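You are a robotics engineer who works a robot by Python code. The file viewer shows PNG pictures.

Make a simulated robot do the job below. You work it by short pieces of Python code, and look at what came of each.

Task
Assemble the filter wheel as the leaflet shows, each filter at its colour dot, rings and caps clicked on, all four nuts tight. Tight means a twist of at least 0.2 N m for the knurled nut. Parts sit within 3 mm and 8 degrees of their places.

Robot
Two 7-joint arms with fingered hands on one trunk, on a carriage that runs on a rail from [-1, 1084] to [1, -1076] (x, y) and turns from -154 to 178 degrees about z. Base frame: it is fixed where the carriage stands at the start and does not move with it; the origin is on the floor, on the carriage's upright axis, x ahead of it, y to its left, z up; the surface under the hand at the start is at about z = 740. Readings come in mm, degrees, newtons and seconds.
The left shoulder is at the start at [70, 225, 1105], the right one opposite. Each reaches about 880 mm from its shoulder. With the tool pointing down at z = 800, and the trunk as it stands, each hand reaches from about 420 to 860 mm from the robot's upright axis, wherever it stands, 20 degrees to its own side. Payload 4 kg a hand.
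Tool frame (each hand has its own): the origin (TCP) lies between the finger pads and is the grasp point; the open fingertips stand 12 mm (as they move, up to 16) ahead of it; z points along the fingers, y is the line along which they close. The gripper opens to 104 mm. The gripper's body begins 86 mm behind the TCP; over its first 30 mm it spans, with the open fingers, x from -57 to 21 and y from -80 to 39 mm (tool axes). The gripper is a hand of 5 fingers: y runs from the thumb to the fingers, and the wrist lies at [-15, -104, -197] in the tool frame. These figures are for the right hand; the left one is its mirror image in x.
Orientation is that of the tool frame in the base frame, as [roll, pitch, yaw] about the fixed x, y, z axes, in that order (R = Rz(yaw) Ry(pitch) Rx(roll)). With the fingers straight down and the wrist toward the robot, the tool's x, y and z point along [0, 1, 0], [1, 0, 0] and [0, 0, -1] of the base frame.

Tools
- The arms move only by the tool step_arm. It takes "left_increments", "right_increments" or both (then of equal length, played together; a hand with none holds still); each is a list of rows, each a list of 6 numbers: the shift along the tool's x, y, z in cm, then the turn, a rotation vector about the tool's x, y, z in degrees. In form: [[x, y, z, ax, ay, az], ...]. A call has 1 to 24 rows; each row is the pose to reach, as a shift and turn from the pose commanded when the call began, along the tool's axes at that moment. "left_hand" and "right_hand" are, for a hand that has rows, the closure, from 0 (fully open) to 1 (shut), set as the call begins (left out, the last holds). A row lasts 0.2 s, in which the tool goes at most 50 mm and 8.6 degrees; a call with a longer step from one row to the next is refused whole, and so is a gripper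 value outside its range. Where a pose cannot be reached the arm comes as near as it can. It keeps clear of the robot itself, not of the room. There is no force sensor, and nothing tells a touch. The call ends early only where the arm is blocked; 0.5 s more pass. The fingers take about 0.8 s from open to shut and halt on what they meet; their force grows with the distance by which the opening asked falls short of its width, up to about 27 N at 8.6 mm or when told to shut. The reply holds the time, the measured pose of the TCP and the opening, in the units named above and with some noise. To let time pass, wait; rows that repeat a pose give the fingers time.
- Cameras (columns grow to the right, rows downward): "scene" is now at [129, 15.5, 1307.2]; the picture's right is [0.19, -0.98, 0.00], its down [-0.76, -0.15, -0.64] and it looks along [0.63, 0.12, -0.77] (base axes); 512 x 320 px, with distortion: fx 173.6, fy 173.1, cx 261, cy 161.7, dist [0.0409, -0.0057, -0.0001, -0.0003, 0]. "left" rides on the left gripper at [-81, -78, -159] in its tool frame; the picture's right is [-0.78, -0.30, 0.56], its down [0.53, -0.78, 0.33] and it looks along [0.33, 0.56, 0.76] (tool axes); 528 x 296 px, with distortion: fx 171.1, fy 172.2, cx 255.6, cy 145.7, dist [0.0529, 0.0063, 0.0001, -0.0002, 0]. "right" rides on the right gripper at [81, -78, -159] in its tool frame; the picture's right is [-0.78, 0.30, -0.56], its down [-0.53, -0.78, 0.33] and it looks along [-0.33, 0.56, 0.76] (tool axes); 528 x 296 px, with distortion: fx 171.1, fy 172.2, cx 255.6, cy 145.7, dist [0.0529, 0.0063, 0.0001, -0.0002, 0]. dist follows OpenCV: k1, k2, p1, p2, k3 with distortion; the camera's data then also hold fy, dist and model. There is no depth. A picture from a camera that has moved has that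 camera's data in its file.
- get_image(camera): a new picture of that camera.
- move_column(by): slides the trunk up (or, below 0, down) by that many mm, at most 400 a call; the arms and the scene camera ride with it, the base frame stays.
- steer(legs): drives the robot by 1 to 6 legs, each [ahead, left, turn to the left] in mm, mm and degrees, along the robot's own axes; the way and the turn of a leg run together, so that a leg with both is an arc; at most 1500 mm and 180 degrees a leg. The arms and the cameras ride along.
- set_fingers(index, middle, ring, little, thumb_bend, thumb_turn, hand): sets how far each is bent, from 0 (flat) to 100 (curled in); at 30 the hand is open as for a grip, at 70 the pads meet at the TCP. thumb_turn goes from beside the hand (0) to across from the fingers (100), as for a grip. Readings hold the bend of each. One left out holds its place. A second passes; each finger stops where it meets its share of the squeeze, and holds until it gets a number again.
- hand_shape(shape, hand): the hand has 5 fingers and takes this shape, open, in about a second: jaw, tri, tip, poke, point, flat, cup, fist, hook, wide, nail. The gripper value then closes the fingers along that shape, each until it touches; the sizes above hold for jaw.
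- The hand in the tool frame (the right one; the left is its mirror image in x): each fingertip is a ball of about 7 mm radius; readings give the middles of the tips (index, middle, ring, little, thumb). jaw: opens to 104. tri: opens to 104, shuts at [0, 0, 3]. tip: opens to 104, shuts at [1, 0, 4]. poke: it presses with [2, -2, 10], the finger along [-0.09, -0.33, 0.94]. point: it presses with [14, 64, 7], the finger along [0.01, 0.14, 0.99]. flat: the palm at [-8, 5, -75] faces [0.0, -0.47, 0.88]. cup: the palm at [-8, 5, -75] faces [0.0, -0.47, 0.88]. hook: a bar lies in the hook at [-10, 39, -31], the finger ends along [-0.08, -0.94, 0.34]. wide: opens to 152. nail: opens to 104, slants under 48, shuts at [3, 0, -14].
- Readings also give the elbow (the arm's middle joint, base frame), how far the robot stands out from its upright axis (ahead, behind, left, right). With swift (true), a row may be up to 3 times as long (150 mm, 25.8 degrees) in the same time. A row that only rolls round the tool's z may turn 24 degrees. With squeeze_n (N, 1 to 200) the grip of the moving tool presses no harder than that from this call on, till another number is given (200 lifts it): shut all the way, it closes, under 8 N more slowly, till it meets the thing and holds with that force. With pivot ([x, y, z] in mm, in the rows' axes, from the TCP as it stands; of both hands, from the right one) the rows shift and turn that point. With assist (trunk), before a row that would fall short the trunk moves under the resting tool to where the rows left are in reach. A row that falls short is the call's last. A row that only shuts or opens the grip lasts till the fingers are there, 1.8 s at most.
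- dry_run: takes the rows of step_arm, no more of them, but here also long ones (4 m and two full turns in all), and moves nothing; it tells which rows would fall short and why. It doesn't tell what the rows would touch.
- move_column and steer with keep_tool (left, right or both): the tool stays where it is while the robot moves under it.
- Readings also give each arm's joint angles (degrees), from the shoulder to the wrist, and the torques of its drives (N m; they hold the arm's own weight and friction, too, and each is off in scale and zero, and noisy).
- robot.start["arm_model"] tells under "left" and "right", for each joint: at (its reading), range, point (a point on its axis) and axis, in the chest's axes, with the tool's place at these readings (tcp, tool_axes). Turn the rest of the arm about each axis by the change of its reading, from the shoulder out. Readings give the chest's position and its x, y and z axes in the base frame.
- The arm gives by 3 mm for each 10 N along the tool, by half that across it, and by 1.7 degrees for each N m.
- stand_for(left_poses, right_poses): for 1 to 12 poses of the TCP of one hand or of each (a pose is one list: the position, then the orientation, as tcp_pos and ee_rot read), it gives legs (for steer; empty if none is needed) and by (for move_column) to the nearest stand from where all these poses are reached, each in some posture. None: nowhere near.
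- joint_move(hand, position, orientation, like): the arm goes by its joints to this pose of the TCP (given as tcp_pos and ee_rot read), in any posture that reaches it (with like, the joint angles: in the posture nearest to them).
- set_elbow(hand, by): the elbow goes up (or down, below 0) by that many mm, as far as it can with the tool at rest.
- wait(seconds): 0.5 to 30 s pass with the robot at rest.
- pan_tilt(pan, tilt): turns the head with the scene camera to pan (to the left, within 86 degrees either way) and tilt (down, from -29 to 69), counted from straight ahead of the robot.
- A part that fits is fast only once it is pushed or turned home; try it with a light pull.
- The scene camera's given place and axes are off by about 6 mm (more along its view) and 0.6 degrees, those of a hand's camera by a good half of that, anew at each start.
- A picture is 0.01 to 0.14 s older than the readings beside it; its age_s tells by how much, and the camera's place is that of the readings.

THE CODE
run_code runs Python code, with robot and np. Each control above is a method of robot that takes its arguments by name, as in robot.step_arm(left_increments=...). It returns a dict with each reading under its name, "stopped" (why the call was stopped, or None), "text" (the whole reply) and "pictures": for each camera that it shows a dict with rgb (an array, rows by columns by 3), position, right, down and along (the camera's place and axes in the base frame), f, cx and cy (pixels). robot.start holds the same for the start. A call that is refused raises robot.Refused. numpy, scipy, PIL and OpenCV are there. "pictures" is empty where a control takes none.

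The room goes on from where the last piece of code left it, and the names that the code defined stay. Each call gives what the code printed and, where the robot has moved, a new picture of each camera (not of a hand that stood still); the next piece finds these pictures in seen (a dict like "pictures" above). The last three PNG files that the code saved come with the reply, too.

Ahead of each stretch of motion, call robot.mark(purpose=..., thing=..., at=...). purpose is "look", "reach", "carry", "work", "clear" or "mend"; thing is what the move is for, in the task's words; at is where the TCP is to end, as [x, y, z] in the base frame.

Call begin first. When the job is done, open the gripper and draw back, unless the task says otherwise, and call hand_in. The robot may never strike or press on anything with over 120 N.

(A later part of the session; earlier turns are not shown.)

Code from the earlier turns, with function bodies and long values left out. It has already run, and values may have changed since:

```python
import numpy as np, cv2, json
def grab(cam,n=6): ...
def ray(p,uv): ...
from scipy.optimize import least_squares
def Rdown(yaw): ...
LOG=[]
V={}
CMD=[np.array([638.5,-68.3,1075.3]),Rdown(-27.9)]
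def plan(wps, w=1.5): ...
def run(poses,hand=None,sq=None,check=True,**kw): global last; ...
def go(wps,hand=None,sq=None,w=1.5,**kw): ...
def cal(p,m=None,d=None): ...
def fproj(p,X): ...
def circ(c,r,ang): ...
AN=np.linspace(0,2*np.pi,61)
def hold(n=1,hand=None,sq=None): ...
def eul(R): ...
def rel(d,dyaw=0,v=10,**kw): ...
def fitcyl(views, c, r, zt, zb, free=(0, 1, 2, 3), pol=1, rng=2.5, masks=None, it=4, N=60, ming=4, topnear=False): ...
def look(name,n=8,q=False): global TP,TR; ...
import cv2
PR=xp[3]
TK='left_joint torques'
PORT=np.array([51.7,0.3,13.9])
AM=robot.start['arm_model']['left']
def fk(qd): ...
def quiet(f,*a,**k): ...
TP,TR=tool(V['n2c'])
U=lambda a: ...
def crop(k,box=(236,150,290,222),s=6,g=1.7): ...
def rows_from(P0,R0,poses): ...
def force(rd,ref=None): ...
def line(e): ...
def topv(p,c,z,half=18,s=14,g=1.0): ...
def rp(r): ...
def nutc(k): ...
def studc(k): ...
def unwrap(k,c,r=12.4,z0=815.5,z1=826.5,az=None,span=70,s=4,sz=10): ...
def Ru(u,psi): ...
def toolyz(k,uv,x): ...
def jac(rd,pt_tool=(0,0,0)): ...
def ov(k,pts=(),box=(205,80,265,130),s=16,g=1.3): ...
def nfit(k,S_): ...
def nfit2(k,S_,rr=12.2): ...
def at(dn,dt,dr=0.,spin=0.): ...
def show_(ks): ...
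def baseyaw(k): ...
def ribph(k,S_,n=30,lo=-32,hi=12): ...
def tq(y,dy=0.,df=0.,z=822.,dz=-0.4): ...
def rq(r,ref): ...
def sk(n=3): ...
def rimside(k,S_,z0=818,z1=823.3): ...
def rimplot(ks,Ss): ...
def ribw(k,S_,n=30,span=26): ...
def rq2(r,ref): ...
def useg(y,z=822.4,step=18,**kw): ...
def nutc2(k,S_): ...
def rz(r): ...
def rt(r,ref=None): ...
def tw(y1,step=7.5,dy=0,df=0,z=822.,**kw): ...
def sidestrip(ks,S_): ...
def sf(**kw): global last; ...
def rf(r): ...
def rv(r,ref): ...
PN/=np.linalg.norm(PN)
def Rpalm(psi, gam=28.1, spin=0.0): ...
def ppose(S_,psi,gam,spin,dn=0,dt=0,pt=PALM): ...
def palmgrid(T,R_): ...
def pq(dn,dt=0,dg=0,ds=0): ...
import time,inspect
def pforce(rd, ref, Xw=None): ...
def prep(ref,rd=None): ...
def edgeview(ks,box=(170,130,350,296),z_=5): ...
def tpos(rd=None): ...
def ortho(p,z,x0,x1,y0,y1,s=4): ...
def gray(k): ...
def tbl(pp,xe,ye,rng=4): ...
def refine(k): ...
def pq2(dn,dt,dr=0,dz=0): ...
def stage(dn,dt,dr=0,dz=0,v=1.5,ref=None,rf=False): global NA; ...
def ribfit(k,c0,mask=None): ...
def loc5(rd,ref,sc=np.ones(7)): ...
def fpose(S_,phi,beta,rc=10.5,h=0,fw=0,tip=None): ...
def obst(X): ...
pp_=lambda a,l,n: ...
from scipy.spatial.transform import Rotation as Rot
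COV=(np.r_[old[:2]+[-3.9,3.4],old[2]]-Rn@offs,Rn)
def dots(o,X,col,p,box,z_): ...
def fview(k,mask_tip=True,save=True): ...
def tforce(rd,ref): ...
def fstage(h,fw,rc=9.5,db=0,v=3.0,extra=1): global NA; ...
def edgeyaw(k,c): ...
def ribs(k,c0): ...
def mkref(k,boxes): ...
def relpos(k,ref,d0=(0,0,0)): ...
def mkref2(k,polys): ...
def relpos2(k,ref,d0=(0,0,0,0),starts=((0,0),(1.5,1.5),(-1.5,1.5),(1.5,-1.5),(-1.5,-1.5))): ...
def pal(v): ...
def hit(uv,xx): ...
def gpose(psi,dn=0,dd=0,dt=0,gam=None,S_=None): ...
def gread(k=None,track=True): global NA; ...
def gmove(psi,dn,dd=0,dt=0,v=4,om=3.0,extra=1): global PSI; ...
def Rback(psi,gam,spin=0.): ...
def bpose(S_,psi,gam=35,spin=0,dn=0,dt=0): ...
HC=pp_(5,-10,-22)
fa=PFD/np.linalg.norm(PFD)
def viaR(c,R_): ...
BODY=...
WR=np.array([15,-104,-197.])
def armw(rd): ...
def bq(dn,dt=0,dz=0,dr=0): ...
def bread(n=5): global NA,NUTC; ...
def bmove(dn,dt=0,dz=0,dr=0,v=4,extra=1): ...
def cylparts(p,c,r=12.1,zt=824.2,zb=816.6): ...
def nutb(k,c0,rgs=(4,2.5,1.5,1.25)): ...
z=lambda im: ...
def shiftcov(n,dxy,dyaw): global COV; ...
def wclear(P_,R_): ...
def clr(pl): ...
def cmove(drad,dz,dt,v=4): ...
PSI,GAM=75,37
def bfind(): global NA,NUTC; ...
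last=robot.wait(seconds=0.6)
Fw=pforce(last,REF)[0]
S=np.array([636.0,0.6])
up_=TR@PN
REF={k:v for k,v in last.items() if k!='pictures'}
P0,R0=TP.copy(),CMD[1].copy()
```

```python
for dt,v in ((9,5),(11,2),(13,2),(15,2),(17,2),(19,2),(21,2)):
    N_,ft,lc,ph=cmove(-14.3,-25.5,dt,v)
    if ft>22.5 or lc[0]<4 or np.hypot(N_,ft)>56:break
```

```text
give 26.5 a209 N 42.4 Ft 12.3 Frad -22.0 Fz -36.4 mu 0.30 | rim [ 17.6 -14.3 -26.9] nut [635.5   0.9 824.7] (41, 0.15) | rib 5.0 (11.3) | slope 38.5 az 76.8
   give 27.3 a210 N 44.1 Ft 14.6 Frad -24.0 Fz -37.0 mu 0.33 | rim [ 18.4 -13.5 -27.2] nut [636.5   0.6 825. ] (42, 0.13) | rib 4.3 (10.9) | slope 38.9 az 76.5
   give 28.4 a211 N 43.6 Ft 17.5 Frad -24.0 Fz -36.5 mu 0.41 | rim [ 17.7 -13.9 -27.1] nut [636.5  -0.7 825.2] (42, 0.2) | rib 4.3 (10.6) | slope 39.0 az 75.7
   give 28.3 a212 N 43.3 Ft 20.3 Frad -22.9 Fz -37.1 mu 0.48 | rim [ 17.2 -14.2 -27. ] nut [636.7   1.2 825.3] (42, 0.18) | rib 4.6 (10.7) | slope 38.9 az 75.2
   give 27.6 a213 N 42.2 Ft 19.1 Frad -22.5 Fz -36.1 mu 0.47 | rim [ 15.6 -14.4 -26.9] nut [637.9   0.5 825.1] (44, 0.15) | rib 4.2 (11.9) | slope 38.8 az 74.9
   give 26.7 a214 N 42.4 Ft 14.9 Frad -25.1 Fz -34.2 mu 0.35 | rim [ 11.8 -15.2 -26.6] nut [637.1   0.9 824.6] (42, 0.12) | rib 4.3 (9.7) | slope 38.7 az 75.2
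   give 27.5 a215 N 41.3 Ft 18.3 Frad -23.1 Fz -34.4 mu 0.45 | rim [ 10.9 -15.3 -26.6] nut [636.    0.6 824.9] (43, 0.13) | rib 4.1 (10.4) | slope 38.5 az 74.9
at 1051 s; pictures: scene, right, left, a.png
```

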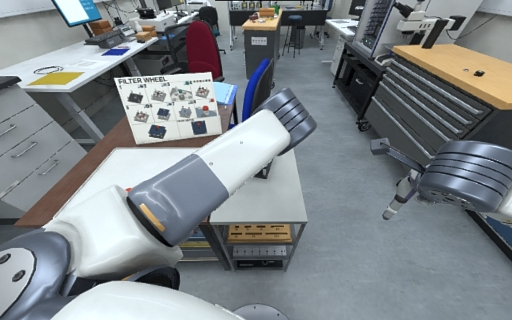

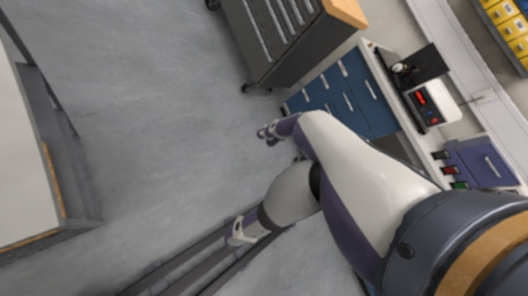

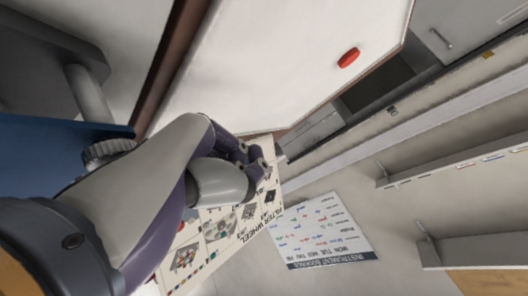

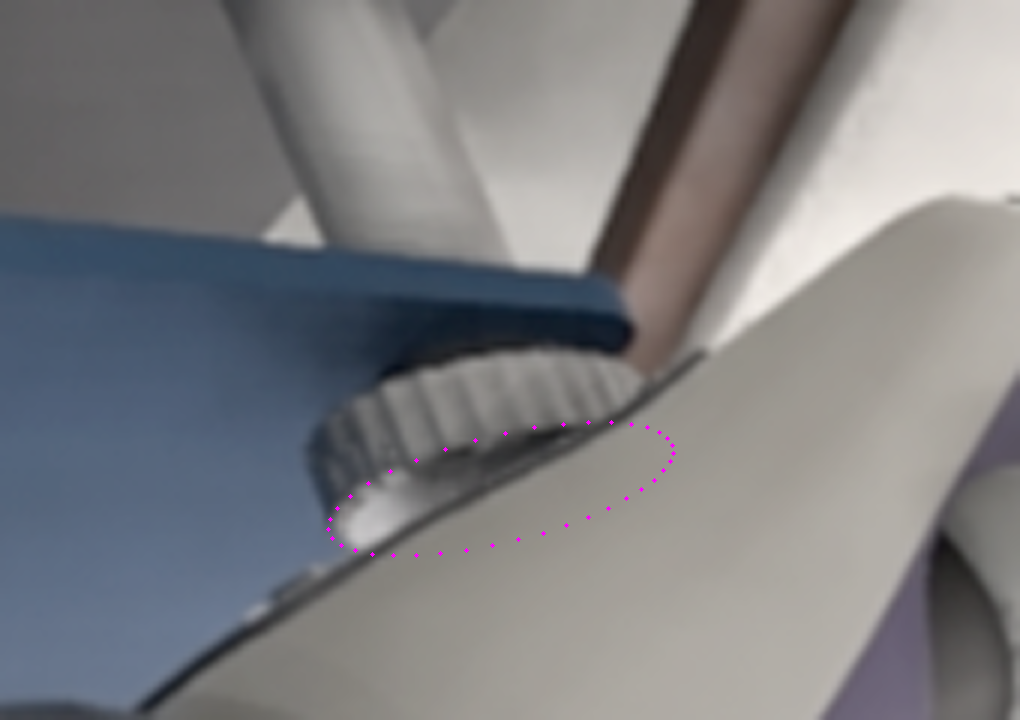

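```python
for dt,v in ((22.5,3),(24.3,2)):
    N_,ft,lc,ph=cmove(-16.8,-29.5,dt,v)
    if ft>22.3 or lc[0]<4 or np.hypot(N_,ft)>56:break
```

```text
give 32.7 a216 N 51.2 Ft 17.8 Frad -31.0 Fz -40.9 mu 0.35 | rim [ 10.3 -15.8 -26.4] nut [636.9   0.6 825.4] (42, 0.14) | rib 4.6 (10.4) | slope 39.2 az 74.4
   give 33.0 a217 N 50.6 Ft 22.1 Frad -28.9 Fz -41.9 mu 0.45 | rim [ 10.6 -15.5 -26.4] nut [636.6   1.8 825.3] (43, 0.15) | rib 4.1 (9.9) | slope 39.5 az 74.3
at 1053 s; pictures: scene, a.png
```

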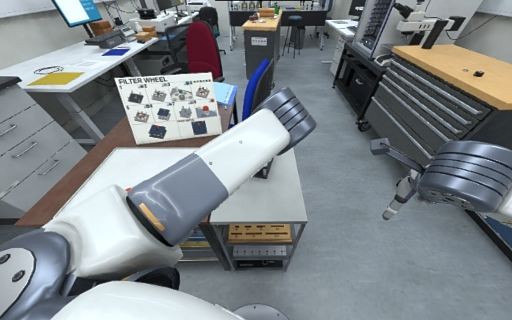

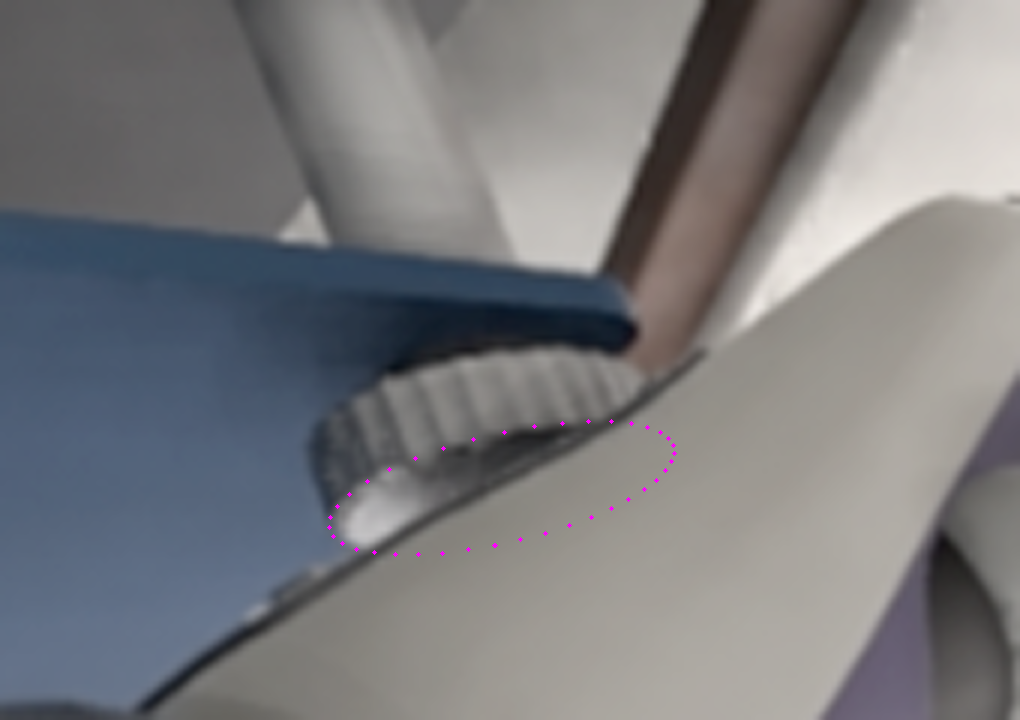

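```python
Pz=P0+7.2*U(PSI-90);up_=R0@PN
robot.mark(purpose='clear',thing='near-left knurled nut',at=[float(v) for v in Pz+22*up_+[0,0,70]])
run(plan([(Pz,R0,9),(Pz+14*up_+[0,0,4],R0,12),(Pz+22*up_+[0,0,70],R0,30)],w=1))
print(last['left_joint angles'],last['left_elbow'],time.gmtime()[3:5])
print(PORT,PR)
```

```text
t 1055.1 tcp [646.3 119.  967.8] yaw 75.7 rot [-64.0, 0.1, -14.5] cmd [646.28 120.06 963.99] w 0.0  
[109.5, -19.1, 146.4, 92.6, 131.7, -55.9, -39.2] [395.9, -179.7, 1206.7] (16, 14)
[51.7  0.3 13.9] 15.973246314976041
at 1055 s; pictures: scene, right, left
```

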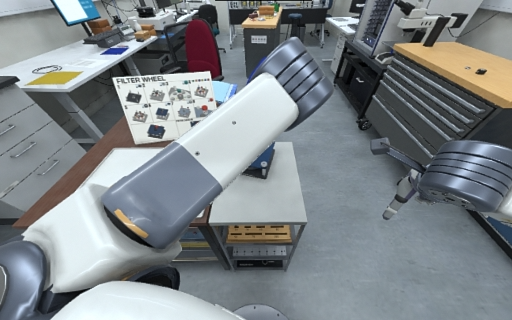

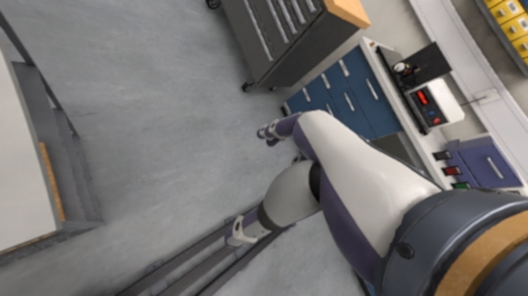

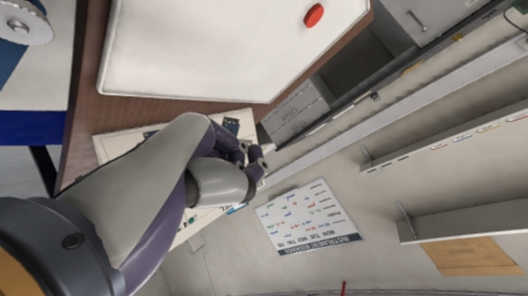

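```python
def redc(p):
    im=p['rgb'].astype(float);m=(im[...,0]>1.7*im[...,1]+10)&(im[...,0]>1.7*im[...,2]+10)&(im[...,0]>70)
    n,lab,st,ce=cv2.connectedComponentsWithStats(m.astype(np.uint8));u=fproj(p,np.array([515,371,750.]))[0]
    i=1+np.argmin([np.linalg.norm(ce[j]-u)+(1000 if st[j,4]<20 else 0) for j in range(1,n)]);r=ray(p,[ce[i]])[0];return p['position']+r*((750.5-p['position'][2])/r[2]),st[i,4]
look('a218',6,True)
for k in('a201','a207','a218'):print(k,redc(cal(V[k])))
print(redc(V['sc1']))
CAP=redc(cal(V['a218']))[0]
R0=CMD[1].copy();c0=CMD[0]+R0@HC;YC=15
Rm=Rpalm(50,30,0)@Rot.from_rotvec(-np.pi/2*fa).as_matrix();print((Rm@[-1,0,0]).round(2))
Pe=np.r_[CAP[:2],805]
wp=[(*viaR([575,170,960],Rm),40,7.8),(Pe+[0,-10,55],Rdown(YC),40,7.8),(Pe,Rdown(YC),20)]
pl=plan(wp);print(len(pl),clr(pl))
sub=[pl[int(round(i))] for i in np.linspace(0,len(pl)-1,22)]+[(Pe-[0,0,50],Rdown(YC)),(np.array([742,-104,822.]),Rdown(-60))]
print(robot.dry_run(left_increments=rows_from(CMD[0],CMD[1],sub))['text'][:400])
```

```text
a201 (array([513.98, 369.73, 750.5 ]), np.int32(238))
a207 (array([513.51, 365.5 , 750.5 ]), np.int32(208))
a218 (array([514.79, 371.04, 750.5 ]), np.int32(269))
(array([2555.15,  585.82,  750.5 ]), np.int32(1268))
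[0.32 0.38 0.87]
32 [70, 65, 58, 55, 58, 63, 73, 87, 97, 108, 120, 126, 130, 134, 136, 138, 139, 141, 143, 146, 148, 150, 152, 153, 154, 151, 146, 138, 124, 104, 87, 80]
left hand would fall short: row 3, 4, 5, 6, 7, 8, 9, 10, 11, 12, 13, 14, 15, 16, 17 (row 3: the arm would meet the robot's body; short by 6.0 mm and 18.0 degrees; another posture of the arm reaches the last pose; with assist the robot looks for a place from which the rows are in reach)
left fingertips at the last pose, as now bent (base frame): [[737.0, -101.0, 878.0], [748.0, -92.0, 878.0], [760.
at 1055 s; pictures: scene
```

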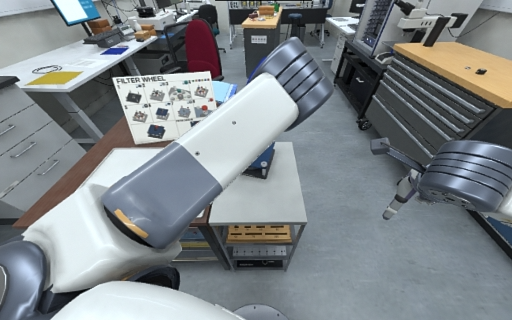

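```python
def trypl(pl,extra=()):
    n=24-len(extra);sub=[pl[int(round(i))] for i in np.linspace(0,len(pl)-1,min(n,len(pl)))]+list(extra)
    return robot.dry_run(left_increments=rows_from(CMD[0],CMD[1],sub))['text'].split('\n')[0][:170]
Rroll=lambda ps,g,a:Rpalm(ps,g,0)@Rot.from_rotvec(-np.radians(a)*fa).as_matrix()
OPT={}
for nme,mids,yc in (('A',[([630,110,950],30,33,170),([600,220,955],5,30,90)],0),('B',[([640,90,950],10,33,175),([600,210,955],-10,30,90)],-10),('C',[([620,130,950],35,30,150),([580,250,955],15,25,80)],10),('D',[([640,90,950],-10,33,178),([600,200,955],-20,30,90)],-15)):
    wp=[(*viaR(c,Rroll(ps,g,a)),40,7.8) for c,ps,g,a in mids]+[(Pe+[0,-10,55],Rdown(yc),40,7.8),(Pe,Rdown(yc),20)]
    pl=plan(wp);OPT[nme]=(pl,yc);print(nme,len(pl),min(clr(pl)),trypl(pl,[(Pe-[0,0,50],Rdown(yc))]))
```

```text
A 35 73 left hand would fall short: row 2, 3, 4, 5, 6, 7, 8, 9, 10, 11, 12, 13, 14, 15, 16, 17, 18, 19, 20, 21, 22, 23, 24 (row 2: the arm would meet the robot's body; short by 2
B 37 72 left hand would fall short: row 2, 3, 4, 5, 6, 7, 8, 9, 10, 11, 12, 13, 14, 15, 16, 17, 18, 19, 20, 21, 22, 23, 24 (row 2: the arm would meet the robot's body; short by 1
C 34 72 left hand would fall short: row 2, 3, 4, 5, 6, 7, 8, 9, 10, 11, 12, 13, 14, 15, 16, 17, 18, 19, 20, 21, 22, 23 (row 2: the arm would meet the robot's body; short by 13.0 
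D 39 71 left hand would fall short: row 2, 3, 4, 5, 6, 7, 8, 9, 10, 11, 12, 13, 14, 15, 16, 17, 18, 19, 20, 21, 22, 23, 24 (row 2: the arm would meet the robot's body; short by 1
at 1055 s; pictures: scene
```

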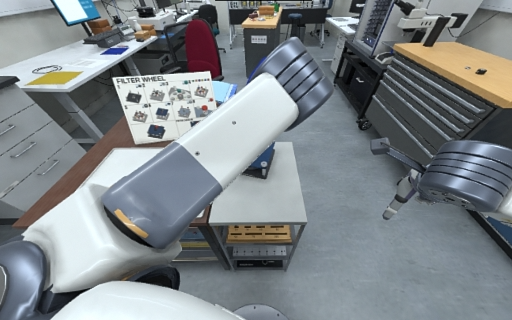

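```python
w0=CMD[0]+CMD[1]@WR;print(w0.round(0))
viaW=lambda w,R_:(np.array(w,float)-R_@WR,R_)
for nme,mids,yc in (('E',[(w0+[10,0,0],20,30,180),([600,20,1010],-10,30,90)],0),('F',[(w0+[20,20,-30],10,33,180),([600,60,1000],-10,30,120)],0),('G',[(w0+[0,0,40],60,30,90),([560,50,1060],40,28,0)],20),('H',[(w0+[30,-20,20],45,30,120),([600,0,1060],10,28,30)],10)):
    wp=[(*viaW(w,Rroll(ps,g,a)),45,7.8) for w,ps,g,a in mids]+[(Pe+[0,-10,70],Rdown(yc),45,7.8),(Pe,Rdown(yc),20)]
    pl=plan(wp);OPT[nme]=(pl,yc);print(nme,len(pl),min(clr(pl)),trypl(pl,[(Pe-[0,0,50],Rdown(yc))]))
# joint-space simulation
Cp=np.array(last['chest position']);Ca=np.array(last['chest axes']).T
def fkw(qd):
    ax,pt,tcp,Rt_=fk(qd);return pt@Ca.T+Cp,Ca@tcp+Cp,Ca@Rt_
print(fkw(last['left_joint angles'])[1].round(0),last['left_tcp_pos'])
rng_=np.array(AM['range'])
def ik(P_,R_,q0,wq=0.02):
    def rs(q):
        _,t,R2=fkw(q);return np.r_[t-P_,np.degrees(Rot.from_matrix(R2@R_.T).as_rotvec())*3,wq*(q-q0)]
    s=least_squares(rs,np.clip(q0,rng_[:,0]+1,rng_[:,1]-1),bounds=(rng_[:,0],rng_[:,1]));return s.x,np.linalg.norm(s.fun[:6])
old=[L_['r'] for L_ in LOG if L_['r']['left_tcp_pos'][1]>200 and L_['r']['left_tcp_pos'][2]<800];print([(r['left_joint angles'],r['robot x, y, heading']) for r in old[-60::20]])
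q0=np.array(last['left_joint angles']);Pj=np.r_[CAP[:2],900]
for like in ([60,60,-30,100,60,-100,20],[70,70,0,100,30,-100,60],[90,50,40,100,0,-100,90]):
    qe,er=ik(Pj,Rdown(15),np.array(like,float));print(qe.round(0),round(er,1))
    for s_ in np.linspace(0,1,9):
        pt,t,R2=fkw(q0+(qe-q0)*s_);print('   tcp',t.round(0),'wrist',pt[5].round(0),'elbow',pt[3].round(0),'zmin',(BODY@R2.T+t)[:,2].min().round(0))
```

```text
[603. -99. 975.]
E 39 27 left hand would fall short: row 2, 3, 4, 5, 6, 7, 8, 9, 10, 11, 12, 13, 14, 15, 16, 17, 18, 19, 20, 21, 22, 23, 24 (row 2: the arm would meet the robot's body; short by 4
F 38 37 left hand would fall short: row 2, 3, 4, 5, 6, 7, 8, 9, 10, 11, 12, 13, 14, 15, 16, 17, 18, 19, 20, 21, 22, 23, 24 (row 2: the arm would meet the robot's body; short by 4
G 38 33 left hand would fall short: row 2, 3, 4, 5, 6, 7, 8, 9, 10, 11, 12, 13, 14, 15, 16 (row 2: the arm would meet the robot's body; short by 17.0 mm and 8.0 degrees; another 
H 40 49 left hand would fall short: row 2, 3, 4, 5, 6, 7, 8, 9, 10, 11, 12, 13, 14, 15, 16, 17, 18, 19, 20 (row 2: the arm would meet the robot's body; short by 28.0 mm and 8.0 d
[646. 119. 968.] [646.3, 119.0, 967.8]
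[([1.3, 83.0, -12.8, 72.3, 119.9, -55.5, -62.3], [-2.0, -111.5, -28.0]), ([102.0, 133.9, -116.8, 116.7, 103.7, -52.1, -53.8], [-2.0, -111.5, -28.0])]
[ 85. 134. -92. 115.  72. -51.  32.] 0.0
   tcp [646. 119. 968.] wrist [ 605. -101.  975.] elbow [ 396. -178. 1206.] zmin 862.0
   tcp [ 568.  360. 1136.] wrist [ 627.  158. 1060.] elbow [ 466.  -81. 1201.] zmin 1027.0
   tcp [ 393.  455. 1324.] wrist [ 521.  349. 1174.] elbow [ 499.   29. 1187.] zmin 1137.0
   tcp [ 264.  375. 1494.] wrist [ 379.  406. 1304.] elbow [ 493.  138. 1170.] zmin 1266.0
   tcp [ 282.  207. 1584.] wrist [ 304.  348. 1412.] elbow [ 455.  234. 1153.] zmin 1383.0
   tcp [ 433.   85. 1547.] wrist [ 333.  259. 1450.] elbow [ 391.  313. 1139.] zmin 1417.0
   tcp [ 602.   98. 1380.] wrist [ 420.  226. 1394.] elbow [ 305.  368. 1130.] zmin 1356.0
   tcp [ 651.  229. 1137.] wrist [ 469.  275. 1260.] elbow [ 203.  395. 1127.] zmin 1180.0
   tcp [515. 371. 900.] wrist [ 410.  358. 1097.] elbow [  93.  389. 1133.] zmin 915.0
[ 84. 134. -92. 115.  73. -50.  32.] 0.0
   tcp [646. 119. 968.] wrist [ 605. -101.  975.] elbow [ 396. -178. 1206.] zmin 862.0
   tcp [ 569.  360. 1136.] wrist [ 627.  158. 1059.] elbow [ 467.  -81. 1200.] zmin 1026.0
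   tcp [ 394.  455. 1324.] wrist [ 521.  349. 1173.] elbow [ 499.   29. 1186.] zmin 1136.0
   tcp [ 265.  375. 1494.] wrist [ 380.  405. 1304.] elbow [ 494.  138. 1169.] zmin 1266.0
   tcp [ 284.  206. 1584.] wrist [ 305.  347. 1412.] elbow [ 455.  234. 1152.] zmin 1384.0
   tcp [ 435.   84. 1546.] wrist [ 334.  259. 1449.] elbow [ 391.  312. 1138.] zmin 1417.0
   tcp [ 603.   96. 1379.] wrist [ 421.  225. 1393.] elbow [ 305.  368. 1130.] zmin 1355.0
   tcp [ 651.  227. 1136.] wrist [ 470.  275. 1259.] elbow [ 203.  395. 1129.] zmin 1179.0
   tcp [515. 371. 900.] wrist [ 410.  358. 1097.] elbow [  93.  388. 1135.] zmin 915.0
[   4.   32.   77.  115.   26. -114.  -18.] 0.0
   tcp [646. 119. 968.] wrist [ 605. -101.  975.] elbow [ 396. -178. 1206.] zmin 862.0
   tcp [623. 211. 984.] wrist [589.   5. 904.] elbow [ 434. -154. 1136.] zmin 874.0
   tcp [ 609.  267. 1011.] wrist [550. 112. 860.] elbow [ 454. -119. 1060.] zmin 867.0
   tcp [ 609.  292. 1029.] wrist [499. 213. 851.] elbow [455. -74. 987.] zmin 876.0
   tcp [ 616.  298. 1025.] wrist [448. 296. 876.] elbow [439. -21. 923.] zmin 895.0
   tcp [616. 302. 995.] wrist [409. 354. 927.] elbow [409.  38. 874.] zmin 917.0
   tcp [599. 315. 953.] wrist [389. 383. 991.] elbow [369. 100. 842.] zmin 945.0
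   tcp [563. 340. 916.] wrist [ 391.  383. 1053.] elbow [324. 162. 830.] zmin 947.0
   tcp [515. 371. 900.] wrist [ 410.  358. 1097.] elbow [282. 221. 838.] zmin 915.0
at 1055 s; pictures: scene
```

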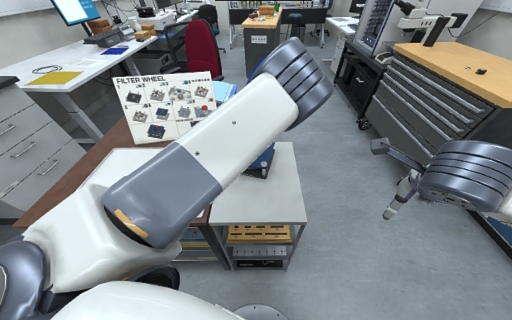

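```python
robot.mark(purpose='reach',thing='red cap',at=[float(CAP[0]),float(CAP[1]),757.0])
last=robot.set_elbow(hand='left',by=-260);print(last['left_joint angles'],last['left_elbow'],last['left_tcp_pos'],last['left_ee_rot'],last['stopped'],last['text'][-150:])
for nme,(pl,yc) in OPT.items():print(nme,len(pl),trypl(pl,[(Pe-[0,0,50],Rdown(yc))]))
```

```text
[109.4, -19.1, 146.4, 92.5, 131.7, -55.9, -39.2] [396.5, -181.4, 1204.7] [646.3, 118.9, 967.6] [-64.0, 0.1, -14.6] None 107.0]
chest position: [0.3, -109.5, 1113.5]
chest axes: [[0.8842, -0.4672, 0.0], [0.4672, 0.8842, 0.0], [0.0, 0.0, 1.0]]
head pan, tilt: [28.0, 46.0]
A 35 left hand would fall short: row 2, 3, 4, 5, 6, 7, 8, 9, 10, 11, 12, 13, 14, 15, 16, 17, 18, 19, 20, 21, 22, 23, 24 (row 2: the arm would meet the robot's body; short by 2
B 37 left hand would fall short: row 2, 3, 4, 5, 6, 7, 8, 9, 10, 11, 12, 13, 14, 15, 16, 17, 18, 19, 20, 21, 22, 23, 24 (row 2: the arm would meet the robot's body; short by 1
C 34 left hand would fall short: row 2, 3, 4, 5, 6, 7, 8, 9, 10, 11, 12, 13, 14, 15, 16, 17, 18, 19, 20, 21, 22, 23 (row 2: the arm would meet the robot's body; short by 13.0 
D 39 left hand would fall short: row 2, 3, 4, 5, 6, 7, 8, 9, 10, 11, 12, 13, 14, 15, 16, 17, 18, 19, 20, 21, 22, 23, 24 (row 2: the arm would meet the robot's body; short by 1
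E 39 left hand would fall short: row 2, 3, 4, 5, 6, 7, 8, 9, 10, 11, 12, 13, 14, 15, 16, 17, 18, 19, 20, 21, 22, 23, 24 (row 2: the arm would meet the robot's body; short by 4
F 38 left hand would fall short: row 2, 3, 4, 5, 6, 7, 8, 9, 10, 11, 12, 13, 14, 15, 16, 17, 18, 19, 20, 21, 22, 23, 24 (row 2: the arm would meet the robot's body; short by 4
G 38 left hand would fall short: row 2, 3, 4, 5, 6, 7, 8, 9, 10, 11, 12, 13, 14, 15, 16 (row 2: the arm would meet the robot's body; short by 17.0 mm and 8.0 degrees; another 
H 40 left hand would fall short: row 2, 3, 4, 5, 6, 7, 8, 9, 10, 11, 12, 13, 14, 15, 16, 17, 18, 19, 20 (row 2: the arm would meet the robot's body; short by 28.0 mm and 8.0 d
at 1056 s; pictures: scene
```

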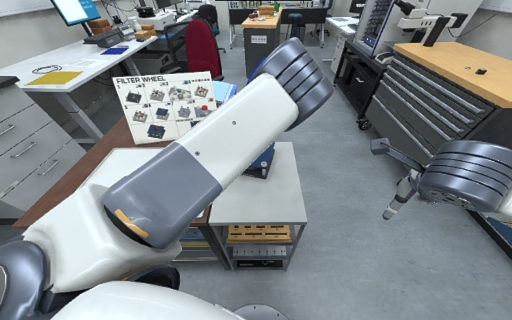

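```python
OPT={}
for nme,mids,yc in (('I',[([580,60,975],75,37,180),([520,200,990],45,30,90)],20),
                    ('J',[([580,40,960],70,30,180),([520,170,960],30,20,150),([460,280,1020],20,25,70)],15),
                    ('K',[([590,0,935],75,25,180),([530,160,930],45,15,160),([450,300,1000],20,20,70)],15),
                    ('L',[([600,60,975],75,37,180),([560,120,975],20,33,180),([480,260,1010],0,30,90)],0),
                    ('M',[([580,80,975],75,37,180),([500,260,1020],70,30,90)],50)):
    wp=[(*viaW(w,Rroll(ps,g,a)),45,7.8) for w,ps,g,a in mids]+[(Pe+[0,-10,70],Rdown(yc),45,7.8),(Pe,Rdown(yc),20)]
    pl=plan(wp);OPT[nme]=(pl,yc);print(nme,len(pl),min(clr(pl)),trypl(pl,[(Pe-[0,0,50],Rdown(yc))]))
for d in ([0,30,0],[0,100,0],[-30,200,0],[0,100,-30]):print(d,trypl([(CMD[0]+np.array(d)*f,CMD[1]) for f in(0.25,0.5,0.75,1)]))
```

```text
I 36 79 every row is in reach
J 36 80 every row is in reach
K 35 59 every row is in reach
L 41 79 every row is in reach
M 34 79 every row is in reach
[0, 30, 0] every row is in reach
[0, 100, 0] every row is in reach
[-30, 200, 0] every row is in reach
[0, 100, -30] every row is in reach
at 1056 s; pictures: scene
```

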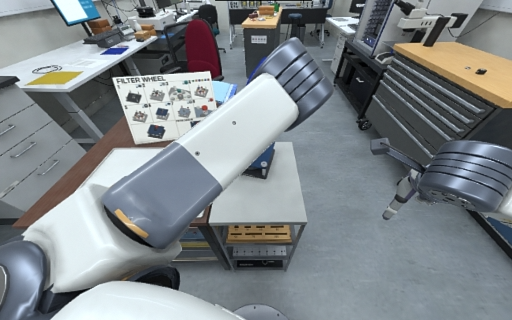

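```python
from PIL import Image
g=grab('scene',6)
im=np.clip(g['rgb'],0,255).astype(np.uint8)
Image.fromarray(im).resize((1536,960),Image.BICUBIC).save('s.png')
print(g.keys())
```

```text
dict_keys(['position', 'right', 'down', 'along', 'f', 'cx', 'cy', 'fy', 'dist', 'model', 'age_s', 'rgb', 'stack', 'r'])
at 1056 s; pictures: s.png
```

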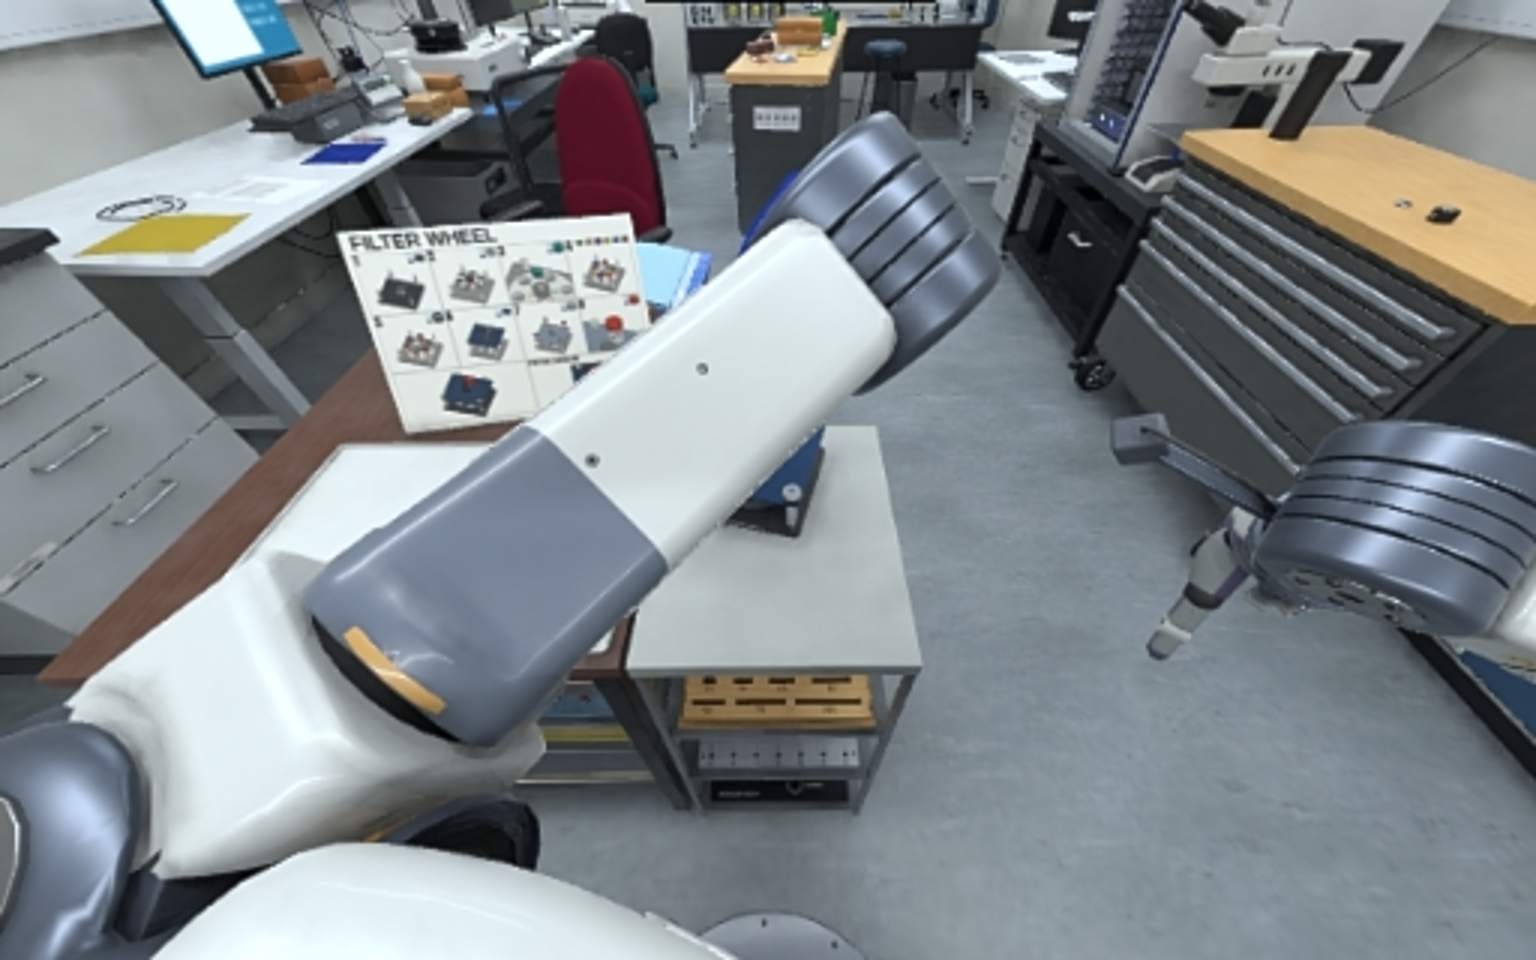

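```python
pt=COV[0]+COV[1]@PORT;print(pt)
for k in OPT:
    pl,yw=OPT[k]
    for yp in (-60,-40,-20):
        ex=[(np.r_[CAP[:2],758.],Rdown(yw)),(np.r_[CAP[:2],870.],Rdown(yw)),((np.r_[CAP[:2],870.]+np.r_[pt[:2],870.])/2,Rdown((yw+yp)/2)),(np.r_[pt[:2],870.],Rdown(yp)),(np.r_[pt[:2],820.],Rdown(yp))]
        print(k,yw,yp,trypl(pl,ex))
for k in OPT:
    pl,yw=OPT[k];print(k,min(clr(pl)),[tuple(np.round(p[0]).astype(int).tolist()) for p in pl[::5]])
```

```text
[ 741.66 -105.59  824.06]
I 20 -60 every row is in reach
I 20 -40 every row is in reach
I 20 -20 every row is in reach
J 15 -60 every row is in reach
J 15 -40 every row is in reach
J 15 -20 every row is in reach
K 15 -60 every row is in reach
K 15 -40 every row is in reach
K 15 -20 every row is in reach
L 0 -60 every row is in reach
L 0 -40 every row is in reach
L 0 -20 every row is in reach
M 50 -60 every row is in reach
M 50 -40 every row is in reach
M 50 -20 every row is in reach
I 79 [(644, 135, 964), (635, 273, 957), (672, 256, 938), (709, 238, 920), (684, 256, 904), (605, 305, 890), (526, 354, 877), (515, 371, 805)]
J 80 [(646, 135, 965), (667, 248, 984), (723, 235, 1003), (695, 227, 968), (658, 220, 927), (596, 274, 900), (525, 350, 878), (515, 371, 805)]
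K 59 [(644, 135, 965), (669, 257, 987), (688, 279, 982), (667, 260, 947), (646, 243, 912), (580, 301, 893), (516, 361, 868)]
L 79 [(646, 135, 964), (671, 263, 967), (754, 216, 978), (725, 185, 963), (681, 157, 945), (634, 157, 925), (578, 253, 902), (522, 349, 878), (515, 371, 805)]
M 79 [(644, 135, 964), (628, 307, 961), (650, 338, 952), (671, 370, 942), (622, 370, 919), (560, 365, 894), (515, 365, 849)]
at 1056 s; pictures: scene
```

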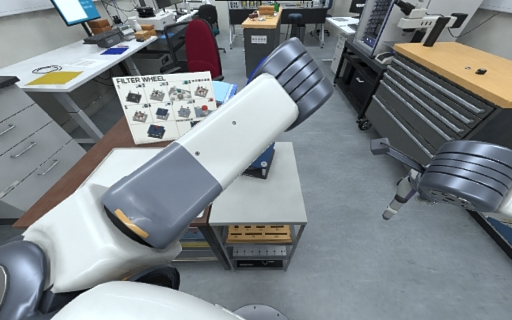

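```python
robot.mark(purpose="reach",thing="red cap",at=[515,371,758])
last=robot.hand_shape(shape='tri',hand='left');print(last['left_gripper_width'],last['left_bend'],last['left_tcp_pos'],last['left_ee_rot'])
pl,yw=OPT['M']
print(trypl(pl))
r=run(pl,hand=0.25,sq=200)
print(r['left_joint angles'],r['left_elbow'],r['left_bend'],r['chest position'])
p=look('a219')
```

```text
95.9 [33.0, 33.0, 96.0, 97.0, 33.0, 97.0] [646.2, 119.0, 967.5] [-64.0, 0.1, -14.5]
every row is in reach
t 1064.4 tcp [513.3 371.5 813.3] yaw 50.5 rot [179.0, -0.5, 140.5] cmd [514.79 371.04 805.  ] w 75.6  
[83.9, 13.1, 106.8, 118.0, -42.1, -60.0, -67.7] [498.0, -11.7, 1071.3] [40.0, 40.0, 95.0, 96.0, 42.0, 99.0] [0.2, -109.7, 1113.4]
a219 true [514.05 370.78 813.33] yaw 50.44 tilt [0.26 1.15] true-cmd [-0.73 -0.26  8.33] dz -0.08
at 1064 s; pictures: scene, left
```

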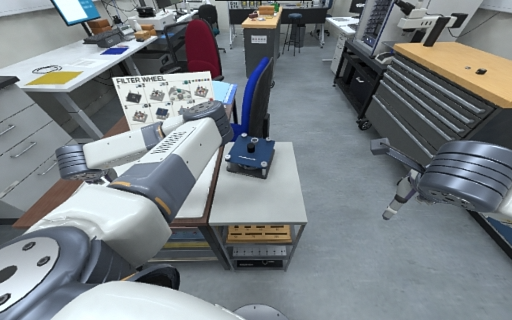

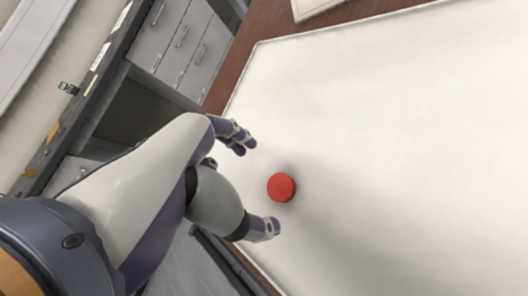

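```python
CMD[0],CMD[1]=TP.copy(),TR.copy()
print(redc(p))
c0=redc(p)[0]
u=fproj(p,c0)[0];print(u)
box=(int(u[0])-26,int(u[1])-26,int(u[0])+26,int(u[1])+26)
pr=dict(p);im=p['rgb'].astype(float);g_=np.clip(im[...,1],0,255);pr['rgb']=np.dstack([g_]*3)
for fr,zt,zb in (((0,1,2,3),755,745),((0,1,2,3,4),755,745),((0,1,3),755,745)):
    x,info,E=fitcyl([pr],c0,20,zt,zb,free=fr,pol=1);print(fr,x,info)
x,info,E=fitcyl([pr],c0,20,755,745,free=(0,1,2,3),pol=1)
o=ov('a219',[(circ((x[0],x[1],x[3]),x[2],AN),(0,255,0)),(circ((x[0],x[1],x[4]),x[2],AN),(0,255,255))],box=box,s=16,g=1.1)
Image.fromarray(o).save('o.png')
```

```text
(array([515.83, 373.19, 750.5 ]), np.int32(631))
[280.74 187.27]
(0, 1, 2, 3) [516.04 373.42  19.25 756.53 745.  ] (56, 0.07)
(0, 1, 2, 3, 4) [526.12 285.99   4.52 915.25 912.54] (56, 0.07)
(0, 1, 3) [515.93 374.34  20.   753.69 745.  ] (56, 0.11)
at 1064 s; pictures: o.png
```

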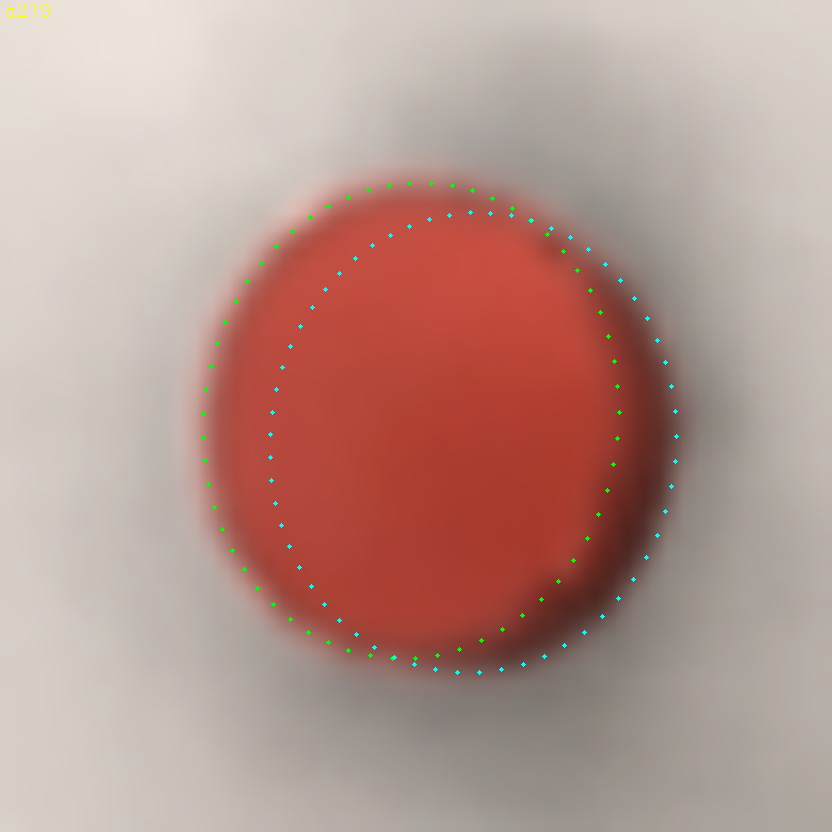

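```python
CAP=np.array([x[0],x[1],x[3]]);CR,CH=x[2],x[3]-x[4]
yw=45
tg=np.r_[CAP[:2],0]-Rdown(yw)@[0,-1.3,0]
ex=[(np.r_[tg[:2],758.],Rdown(yw)),(np.r_[tg[:2],870.],Rdown(yw)),((np.r_[tg[:2],870.]+np.r_[pt[:2],870.])/2,Rdown((yw-62)/2)),(np.r_[pt[:2],870.],Rdown(-62)),(np.r_[pt[:2],815.],Rdown(-62))]
print(robot.dry_run(left_increments=rows_from(CMD[0],CMD[1],ex))['text'][:300])
r=go([(tg+[0,0,776],yw,16),(tg+[0,0,759],yw,7)],hand=0.38,w=1)
p=look('a220')
print(r['left_fingertips'],r['left_joint angles'])
```

```text
every row is in reach
left fingertips at the last pose, as now bent (base frame): [[754.0, -149.0, 809.0], [770.0, -140.0, 809.0], [759.0, -86.0, 870.0], [770.0, -80.0, 876.0], [719.0, -62.0, 811.0]]
t 1066.0 tcp [515.4 375.2 758.1] yaw 45.0 rot [179.9, -0.2, 135.0] cmd [516.96 374.34 759.  ] w 63.2  
a220 true [517.   375.3  758.24] yaw 44.78 tilt [-0.04  0.24] true-cmd [ 0.04  0.96 -0.76] dz -0.33
[[-9.5, 39.2, 4.1], [9.3, 40.3, 4.1], [25.0, -7.7, -55.9], [36.1, -8.7, -61.3], [-0.3, -40.0, 3.5]] [77.6, 15.8, 113.1, 112.7, -34.6, -61.9, -73.8]
at 1066 s; pictures: scene, left
```

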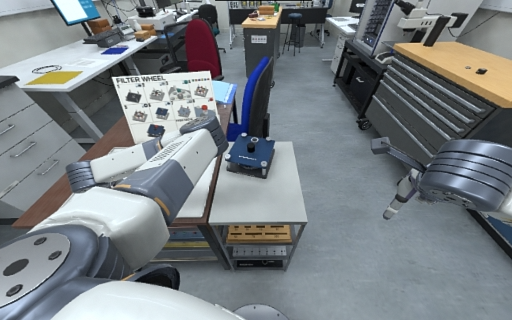

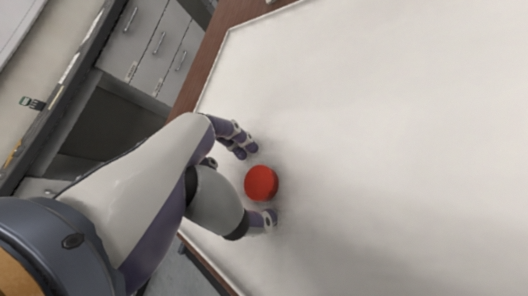

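```python
def gch(p):
    q=dict(p);g_=p['rgb'][...,1].astype(float);q['rgb']=np.dstack([g_]*3);return q
x2,info,E=fitcyl([gch(p)],CAP,CR,CAP[2],745,free=(0,1,2,3),pol=1);print(x2,info,TR.T@(np.r_[x2[:2],x2[3]]-TP))
x3,info,E=fitcyl([gch(p),gch(cal(V['a219']))],CAP,CR,CAP[2],745,free=(0,1,2,3,4),pol=1);print(x3,info,TR.T@(np.r_[x3[:2],x3[3]]-TP))
u=fproj(p,CAP)[0];box=(int(u[0])-40,int(u[1])-50,int(u[0])+40,int(u[1])+50)
o=ov('a220',[(circ((x2[0],x2[1],x2[3]),x2[2],AN),(0,255,0)),(circ((x2[0],x2[1],x2[4]),x2[2],AN),(0,255,255))],box=box,s=9,g=1.1)
Image.fromarray(o).save('o.png')
```

```text
[516.36 372.68  18.82 757.22 745.  ] (58, 0.06) [-1.42 -2.3   1.01]
[516.04 375.03  19.44 753.61 741.78] (113, 0.08) [ 0.47 -0.88  4.63]
at 1066 s; pictures: o.png
```

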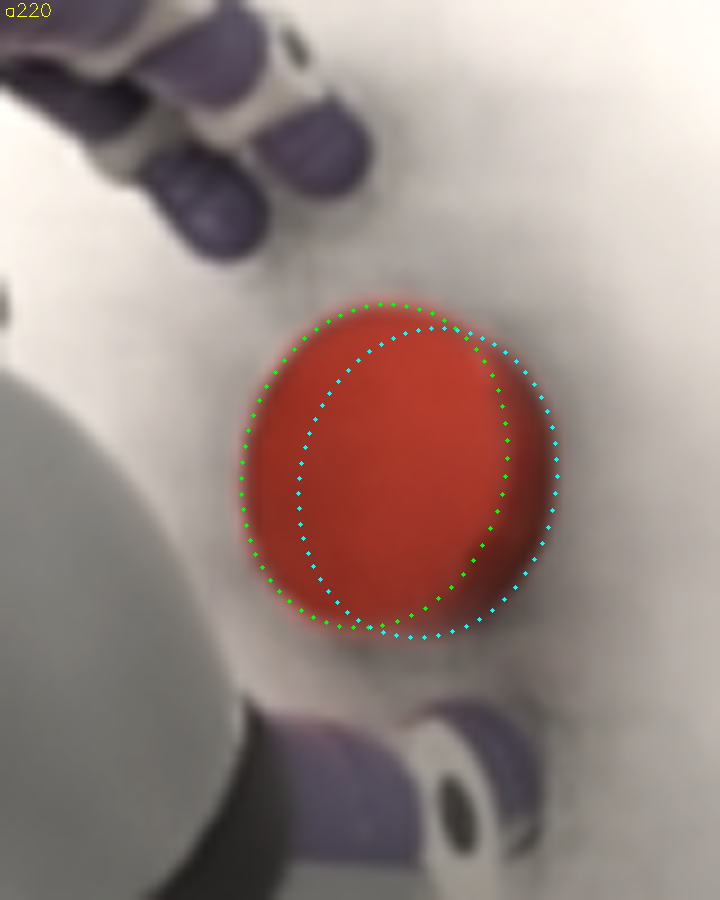

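```python
r=rel([0,-0.7,-2.0],v=4)
r=hold(1,hand=1,sq=16)
r=hold(1) if False else r
print(r['left_fingertips'],r['left_bend'])
p=look('a221')
x2,info,E=fitcyl([gch(p)],x3[:2],19.3,755,743.2,free=(0,1,3,4),pol=1);print(x2,info,TR.T@(np.r_[x2[:2],x2[3]]-TP))
o=ov('a221',[(circ((x2[0],x2[1],x2[3]),x2[2],AN),(0,255,0)),(circ((x2[0],x2[1],x2[4]),x2[2],AN),(0,255,255))],box=box,s=9,g=1.1)
Image.fromarray(o).save('o.png')
```

```text
t 1066.5 tcp [516.1 376.5 756.1] yaw 45.0 rot [179.9, -0.2, 135.0] cmd [516.96 373.64 757.  ] w 63.2  
t 1068.1 tcp [516.1 376.5 756.6] yaw 45.0 rot [179.9, -0.2, 135.0] cmd [516.96 373.64 757.  ] w 34.6  
[[-8.9, 23.5, 4.5], [8.8, 22.7, 3.7], [25.0, -7.7, -55.9], [36.1, -8.7, -61.3], [0.3, -27.5, 2.6]] [57.0, 59.0, 95.0, 96.0, 55.0, 100.0]
a221 true [516.38 376.5  756.68] yaw 44.93 tilt [-0.05  0.24] true-cmd [-0.58  2.86 -0.32] dz -0.19
[516.45 378.6   19.3  753.56 740.18] (42, 0.1) [1.43 1.53 3.13]
at 1068 s; pictures: scene, left, o.png
```

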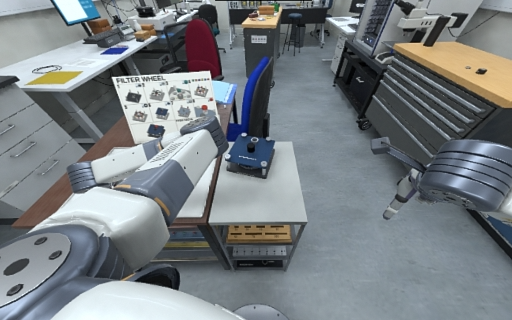

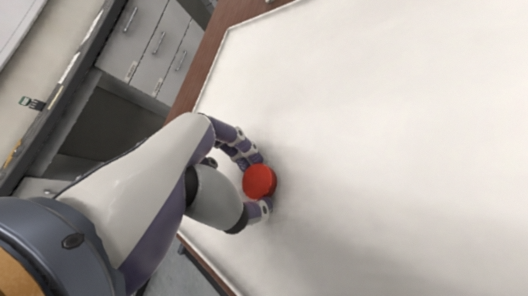

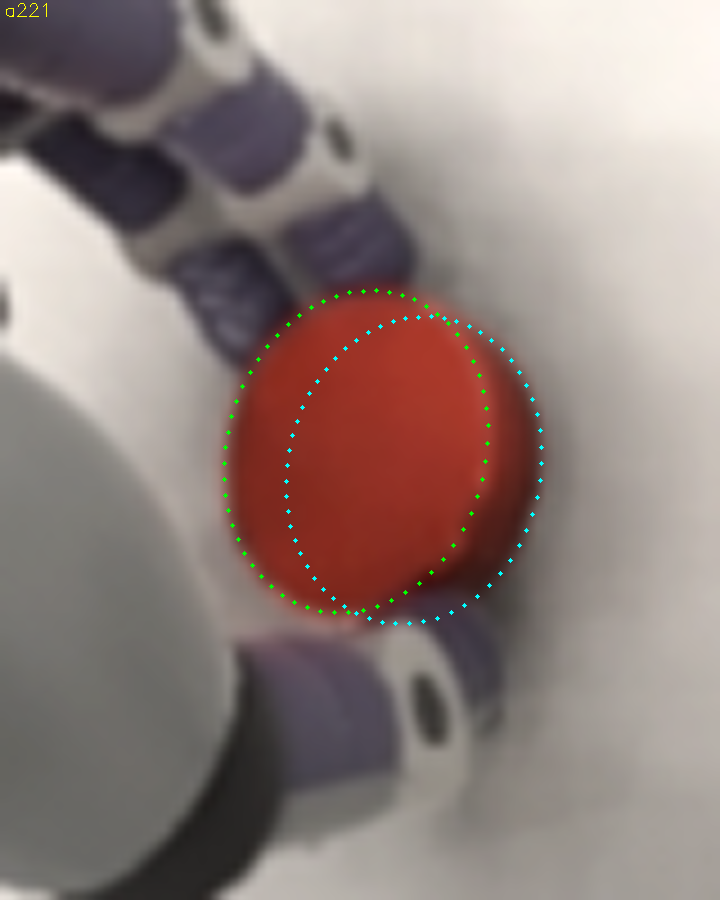

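```python
robot.mark(purpose="carry",thing="red cap",at=[741,-105,828])
YP=-62
s=CMD[0].copy();tg=np.r_[pt[:2],0]-Rdown(YP)@[0,-1.4,0]
d=np.r_[(tg-s)[:2],0];Y=lambda g:45+(YP-45)*g
wp=[(s+[0,0,6],45,6),(s+[0,0,24],45,16),(np.r_[(s+d*0.12)[:2],835],Y(0.12),30),(np.r_[(s+d*0.4)[:2],885],Y(0.4),36),(np.r_[(s+d*0.9)[:2],885],Y(0.92),36),(tg+[0,0,868],YP,20)]
pl=plan(wp);print(len(pl),trypl(pl,[(tg+[0,0,815],Rdown(YP))]))
r=run(pl)
print(r['left_fingertips'],r['left_joint angles'],r['left_elbow'])
p=look('a222')
```

```text
21 every row is in reach
t 1072.8 tcp [ 743.3 -106.2  866.8] yaw -62.1 rot [179.7, -0.1, 27.9] cmd [ 742.32 -106.82  868.  ] w 29.6  
[[-8.1, 21.2, 4.2], [9.7, 21.1, 3.1], [25.9, -4.3, -65.2], [37.0, -6.0, -70.5], [-0.1, -24.6, 2.6]] [114.0, -1.4, 140.4, 76.1, -88.9, -58.5, -108.6] [450.3, -89.6, 1235.9]
a222 true [ 741.4  -105.36  866.81] yaw -62.21 tilt [ 0.28 -0.19] true-cmd [-0.92  1.47 -1.19] dz -0.02
at 1073 s; pictures: scene, left
```

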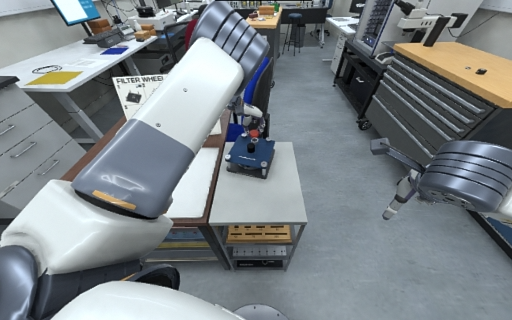

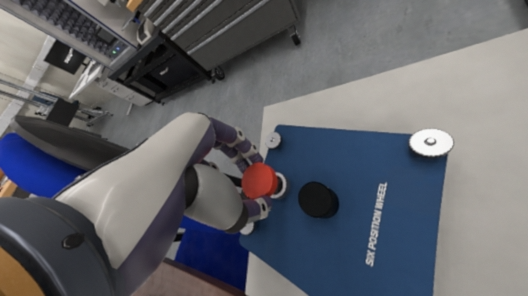

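```python
box=(222,135,312,235)
a=crop('a221',box,8,1.1);b=crop('a222',box,8,1.4)
Image.fromarray(np.hstack([a,b])).save('o.png')
g=grab('scene',10);im=np.clip(g['rgb'].astype(float)*1.3,0,255).astype(np.uint8)
Image.fromarray(im[105:175,220:290]).resize((980,980),Image.BICUBIC).save('s.png')
for l in LOG[-4:]:print(l['r']['left_gripper_width'],l['r']['left_bend'])
```

```text
63.2 [45.0, 45.0, 95.0, 96.0, 47.0, 99.0]
63.2 [45.0, 45.0, 95.0, 96.0, 47.0, 99.0]
34.6 [57.0, 59.0, 95.0, 96.0, 55.0, 100.0]
29.6 [59.0, 60.0, 100.0, 100.0, 56.0, 100.0]
at 1073 s; pictures: o.png, s.png
```

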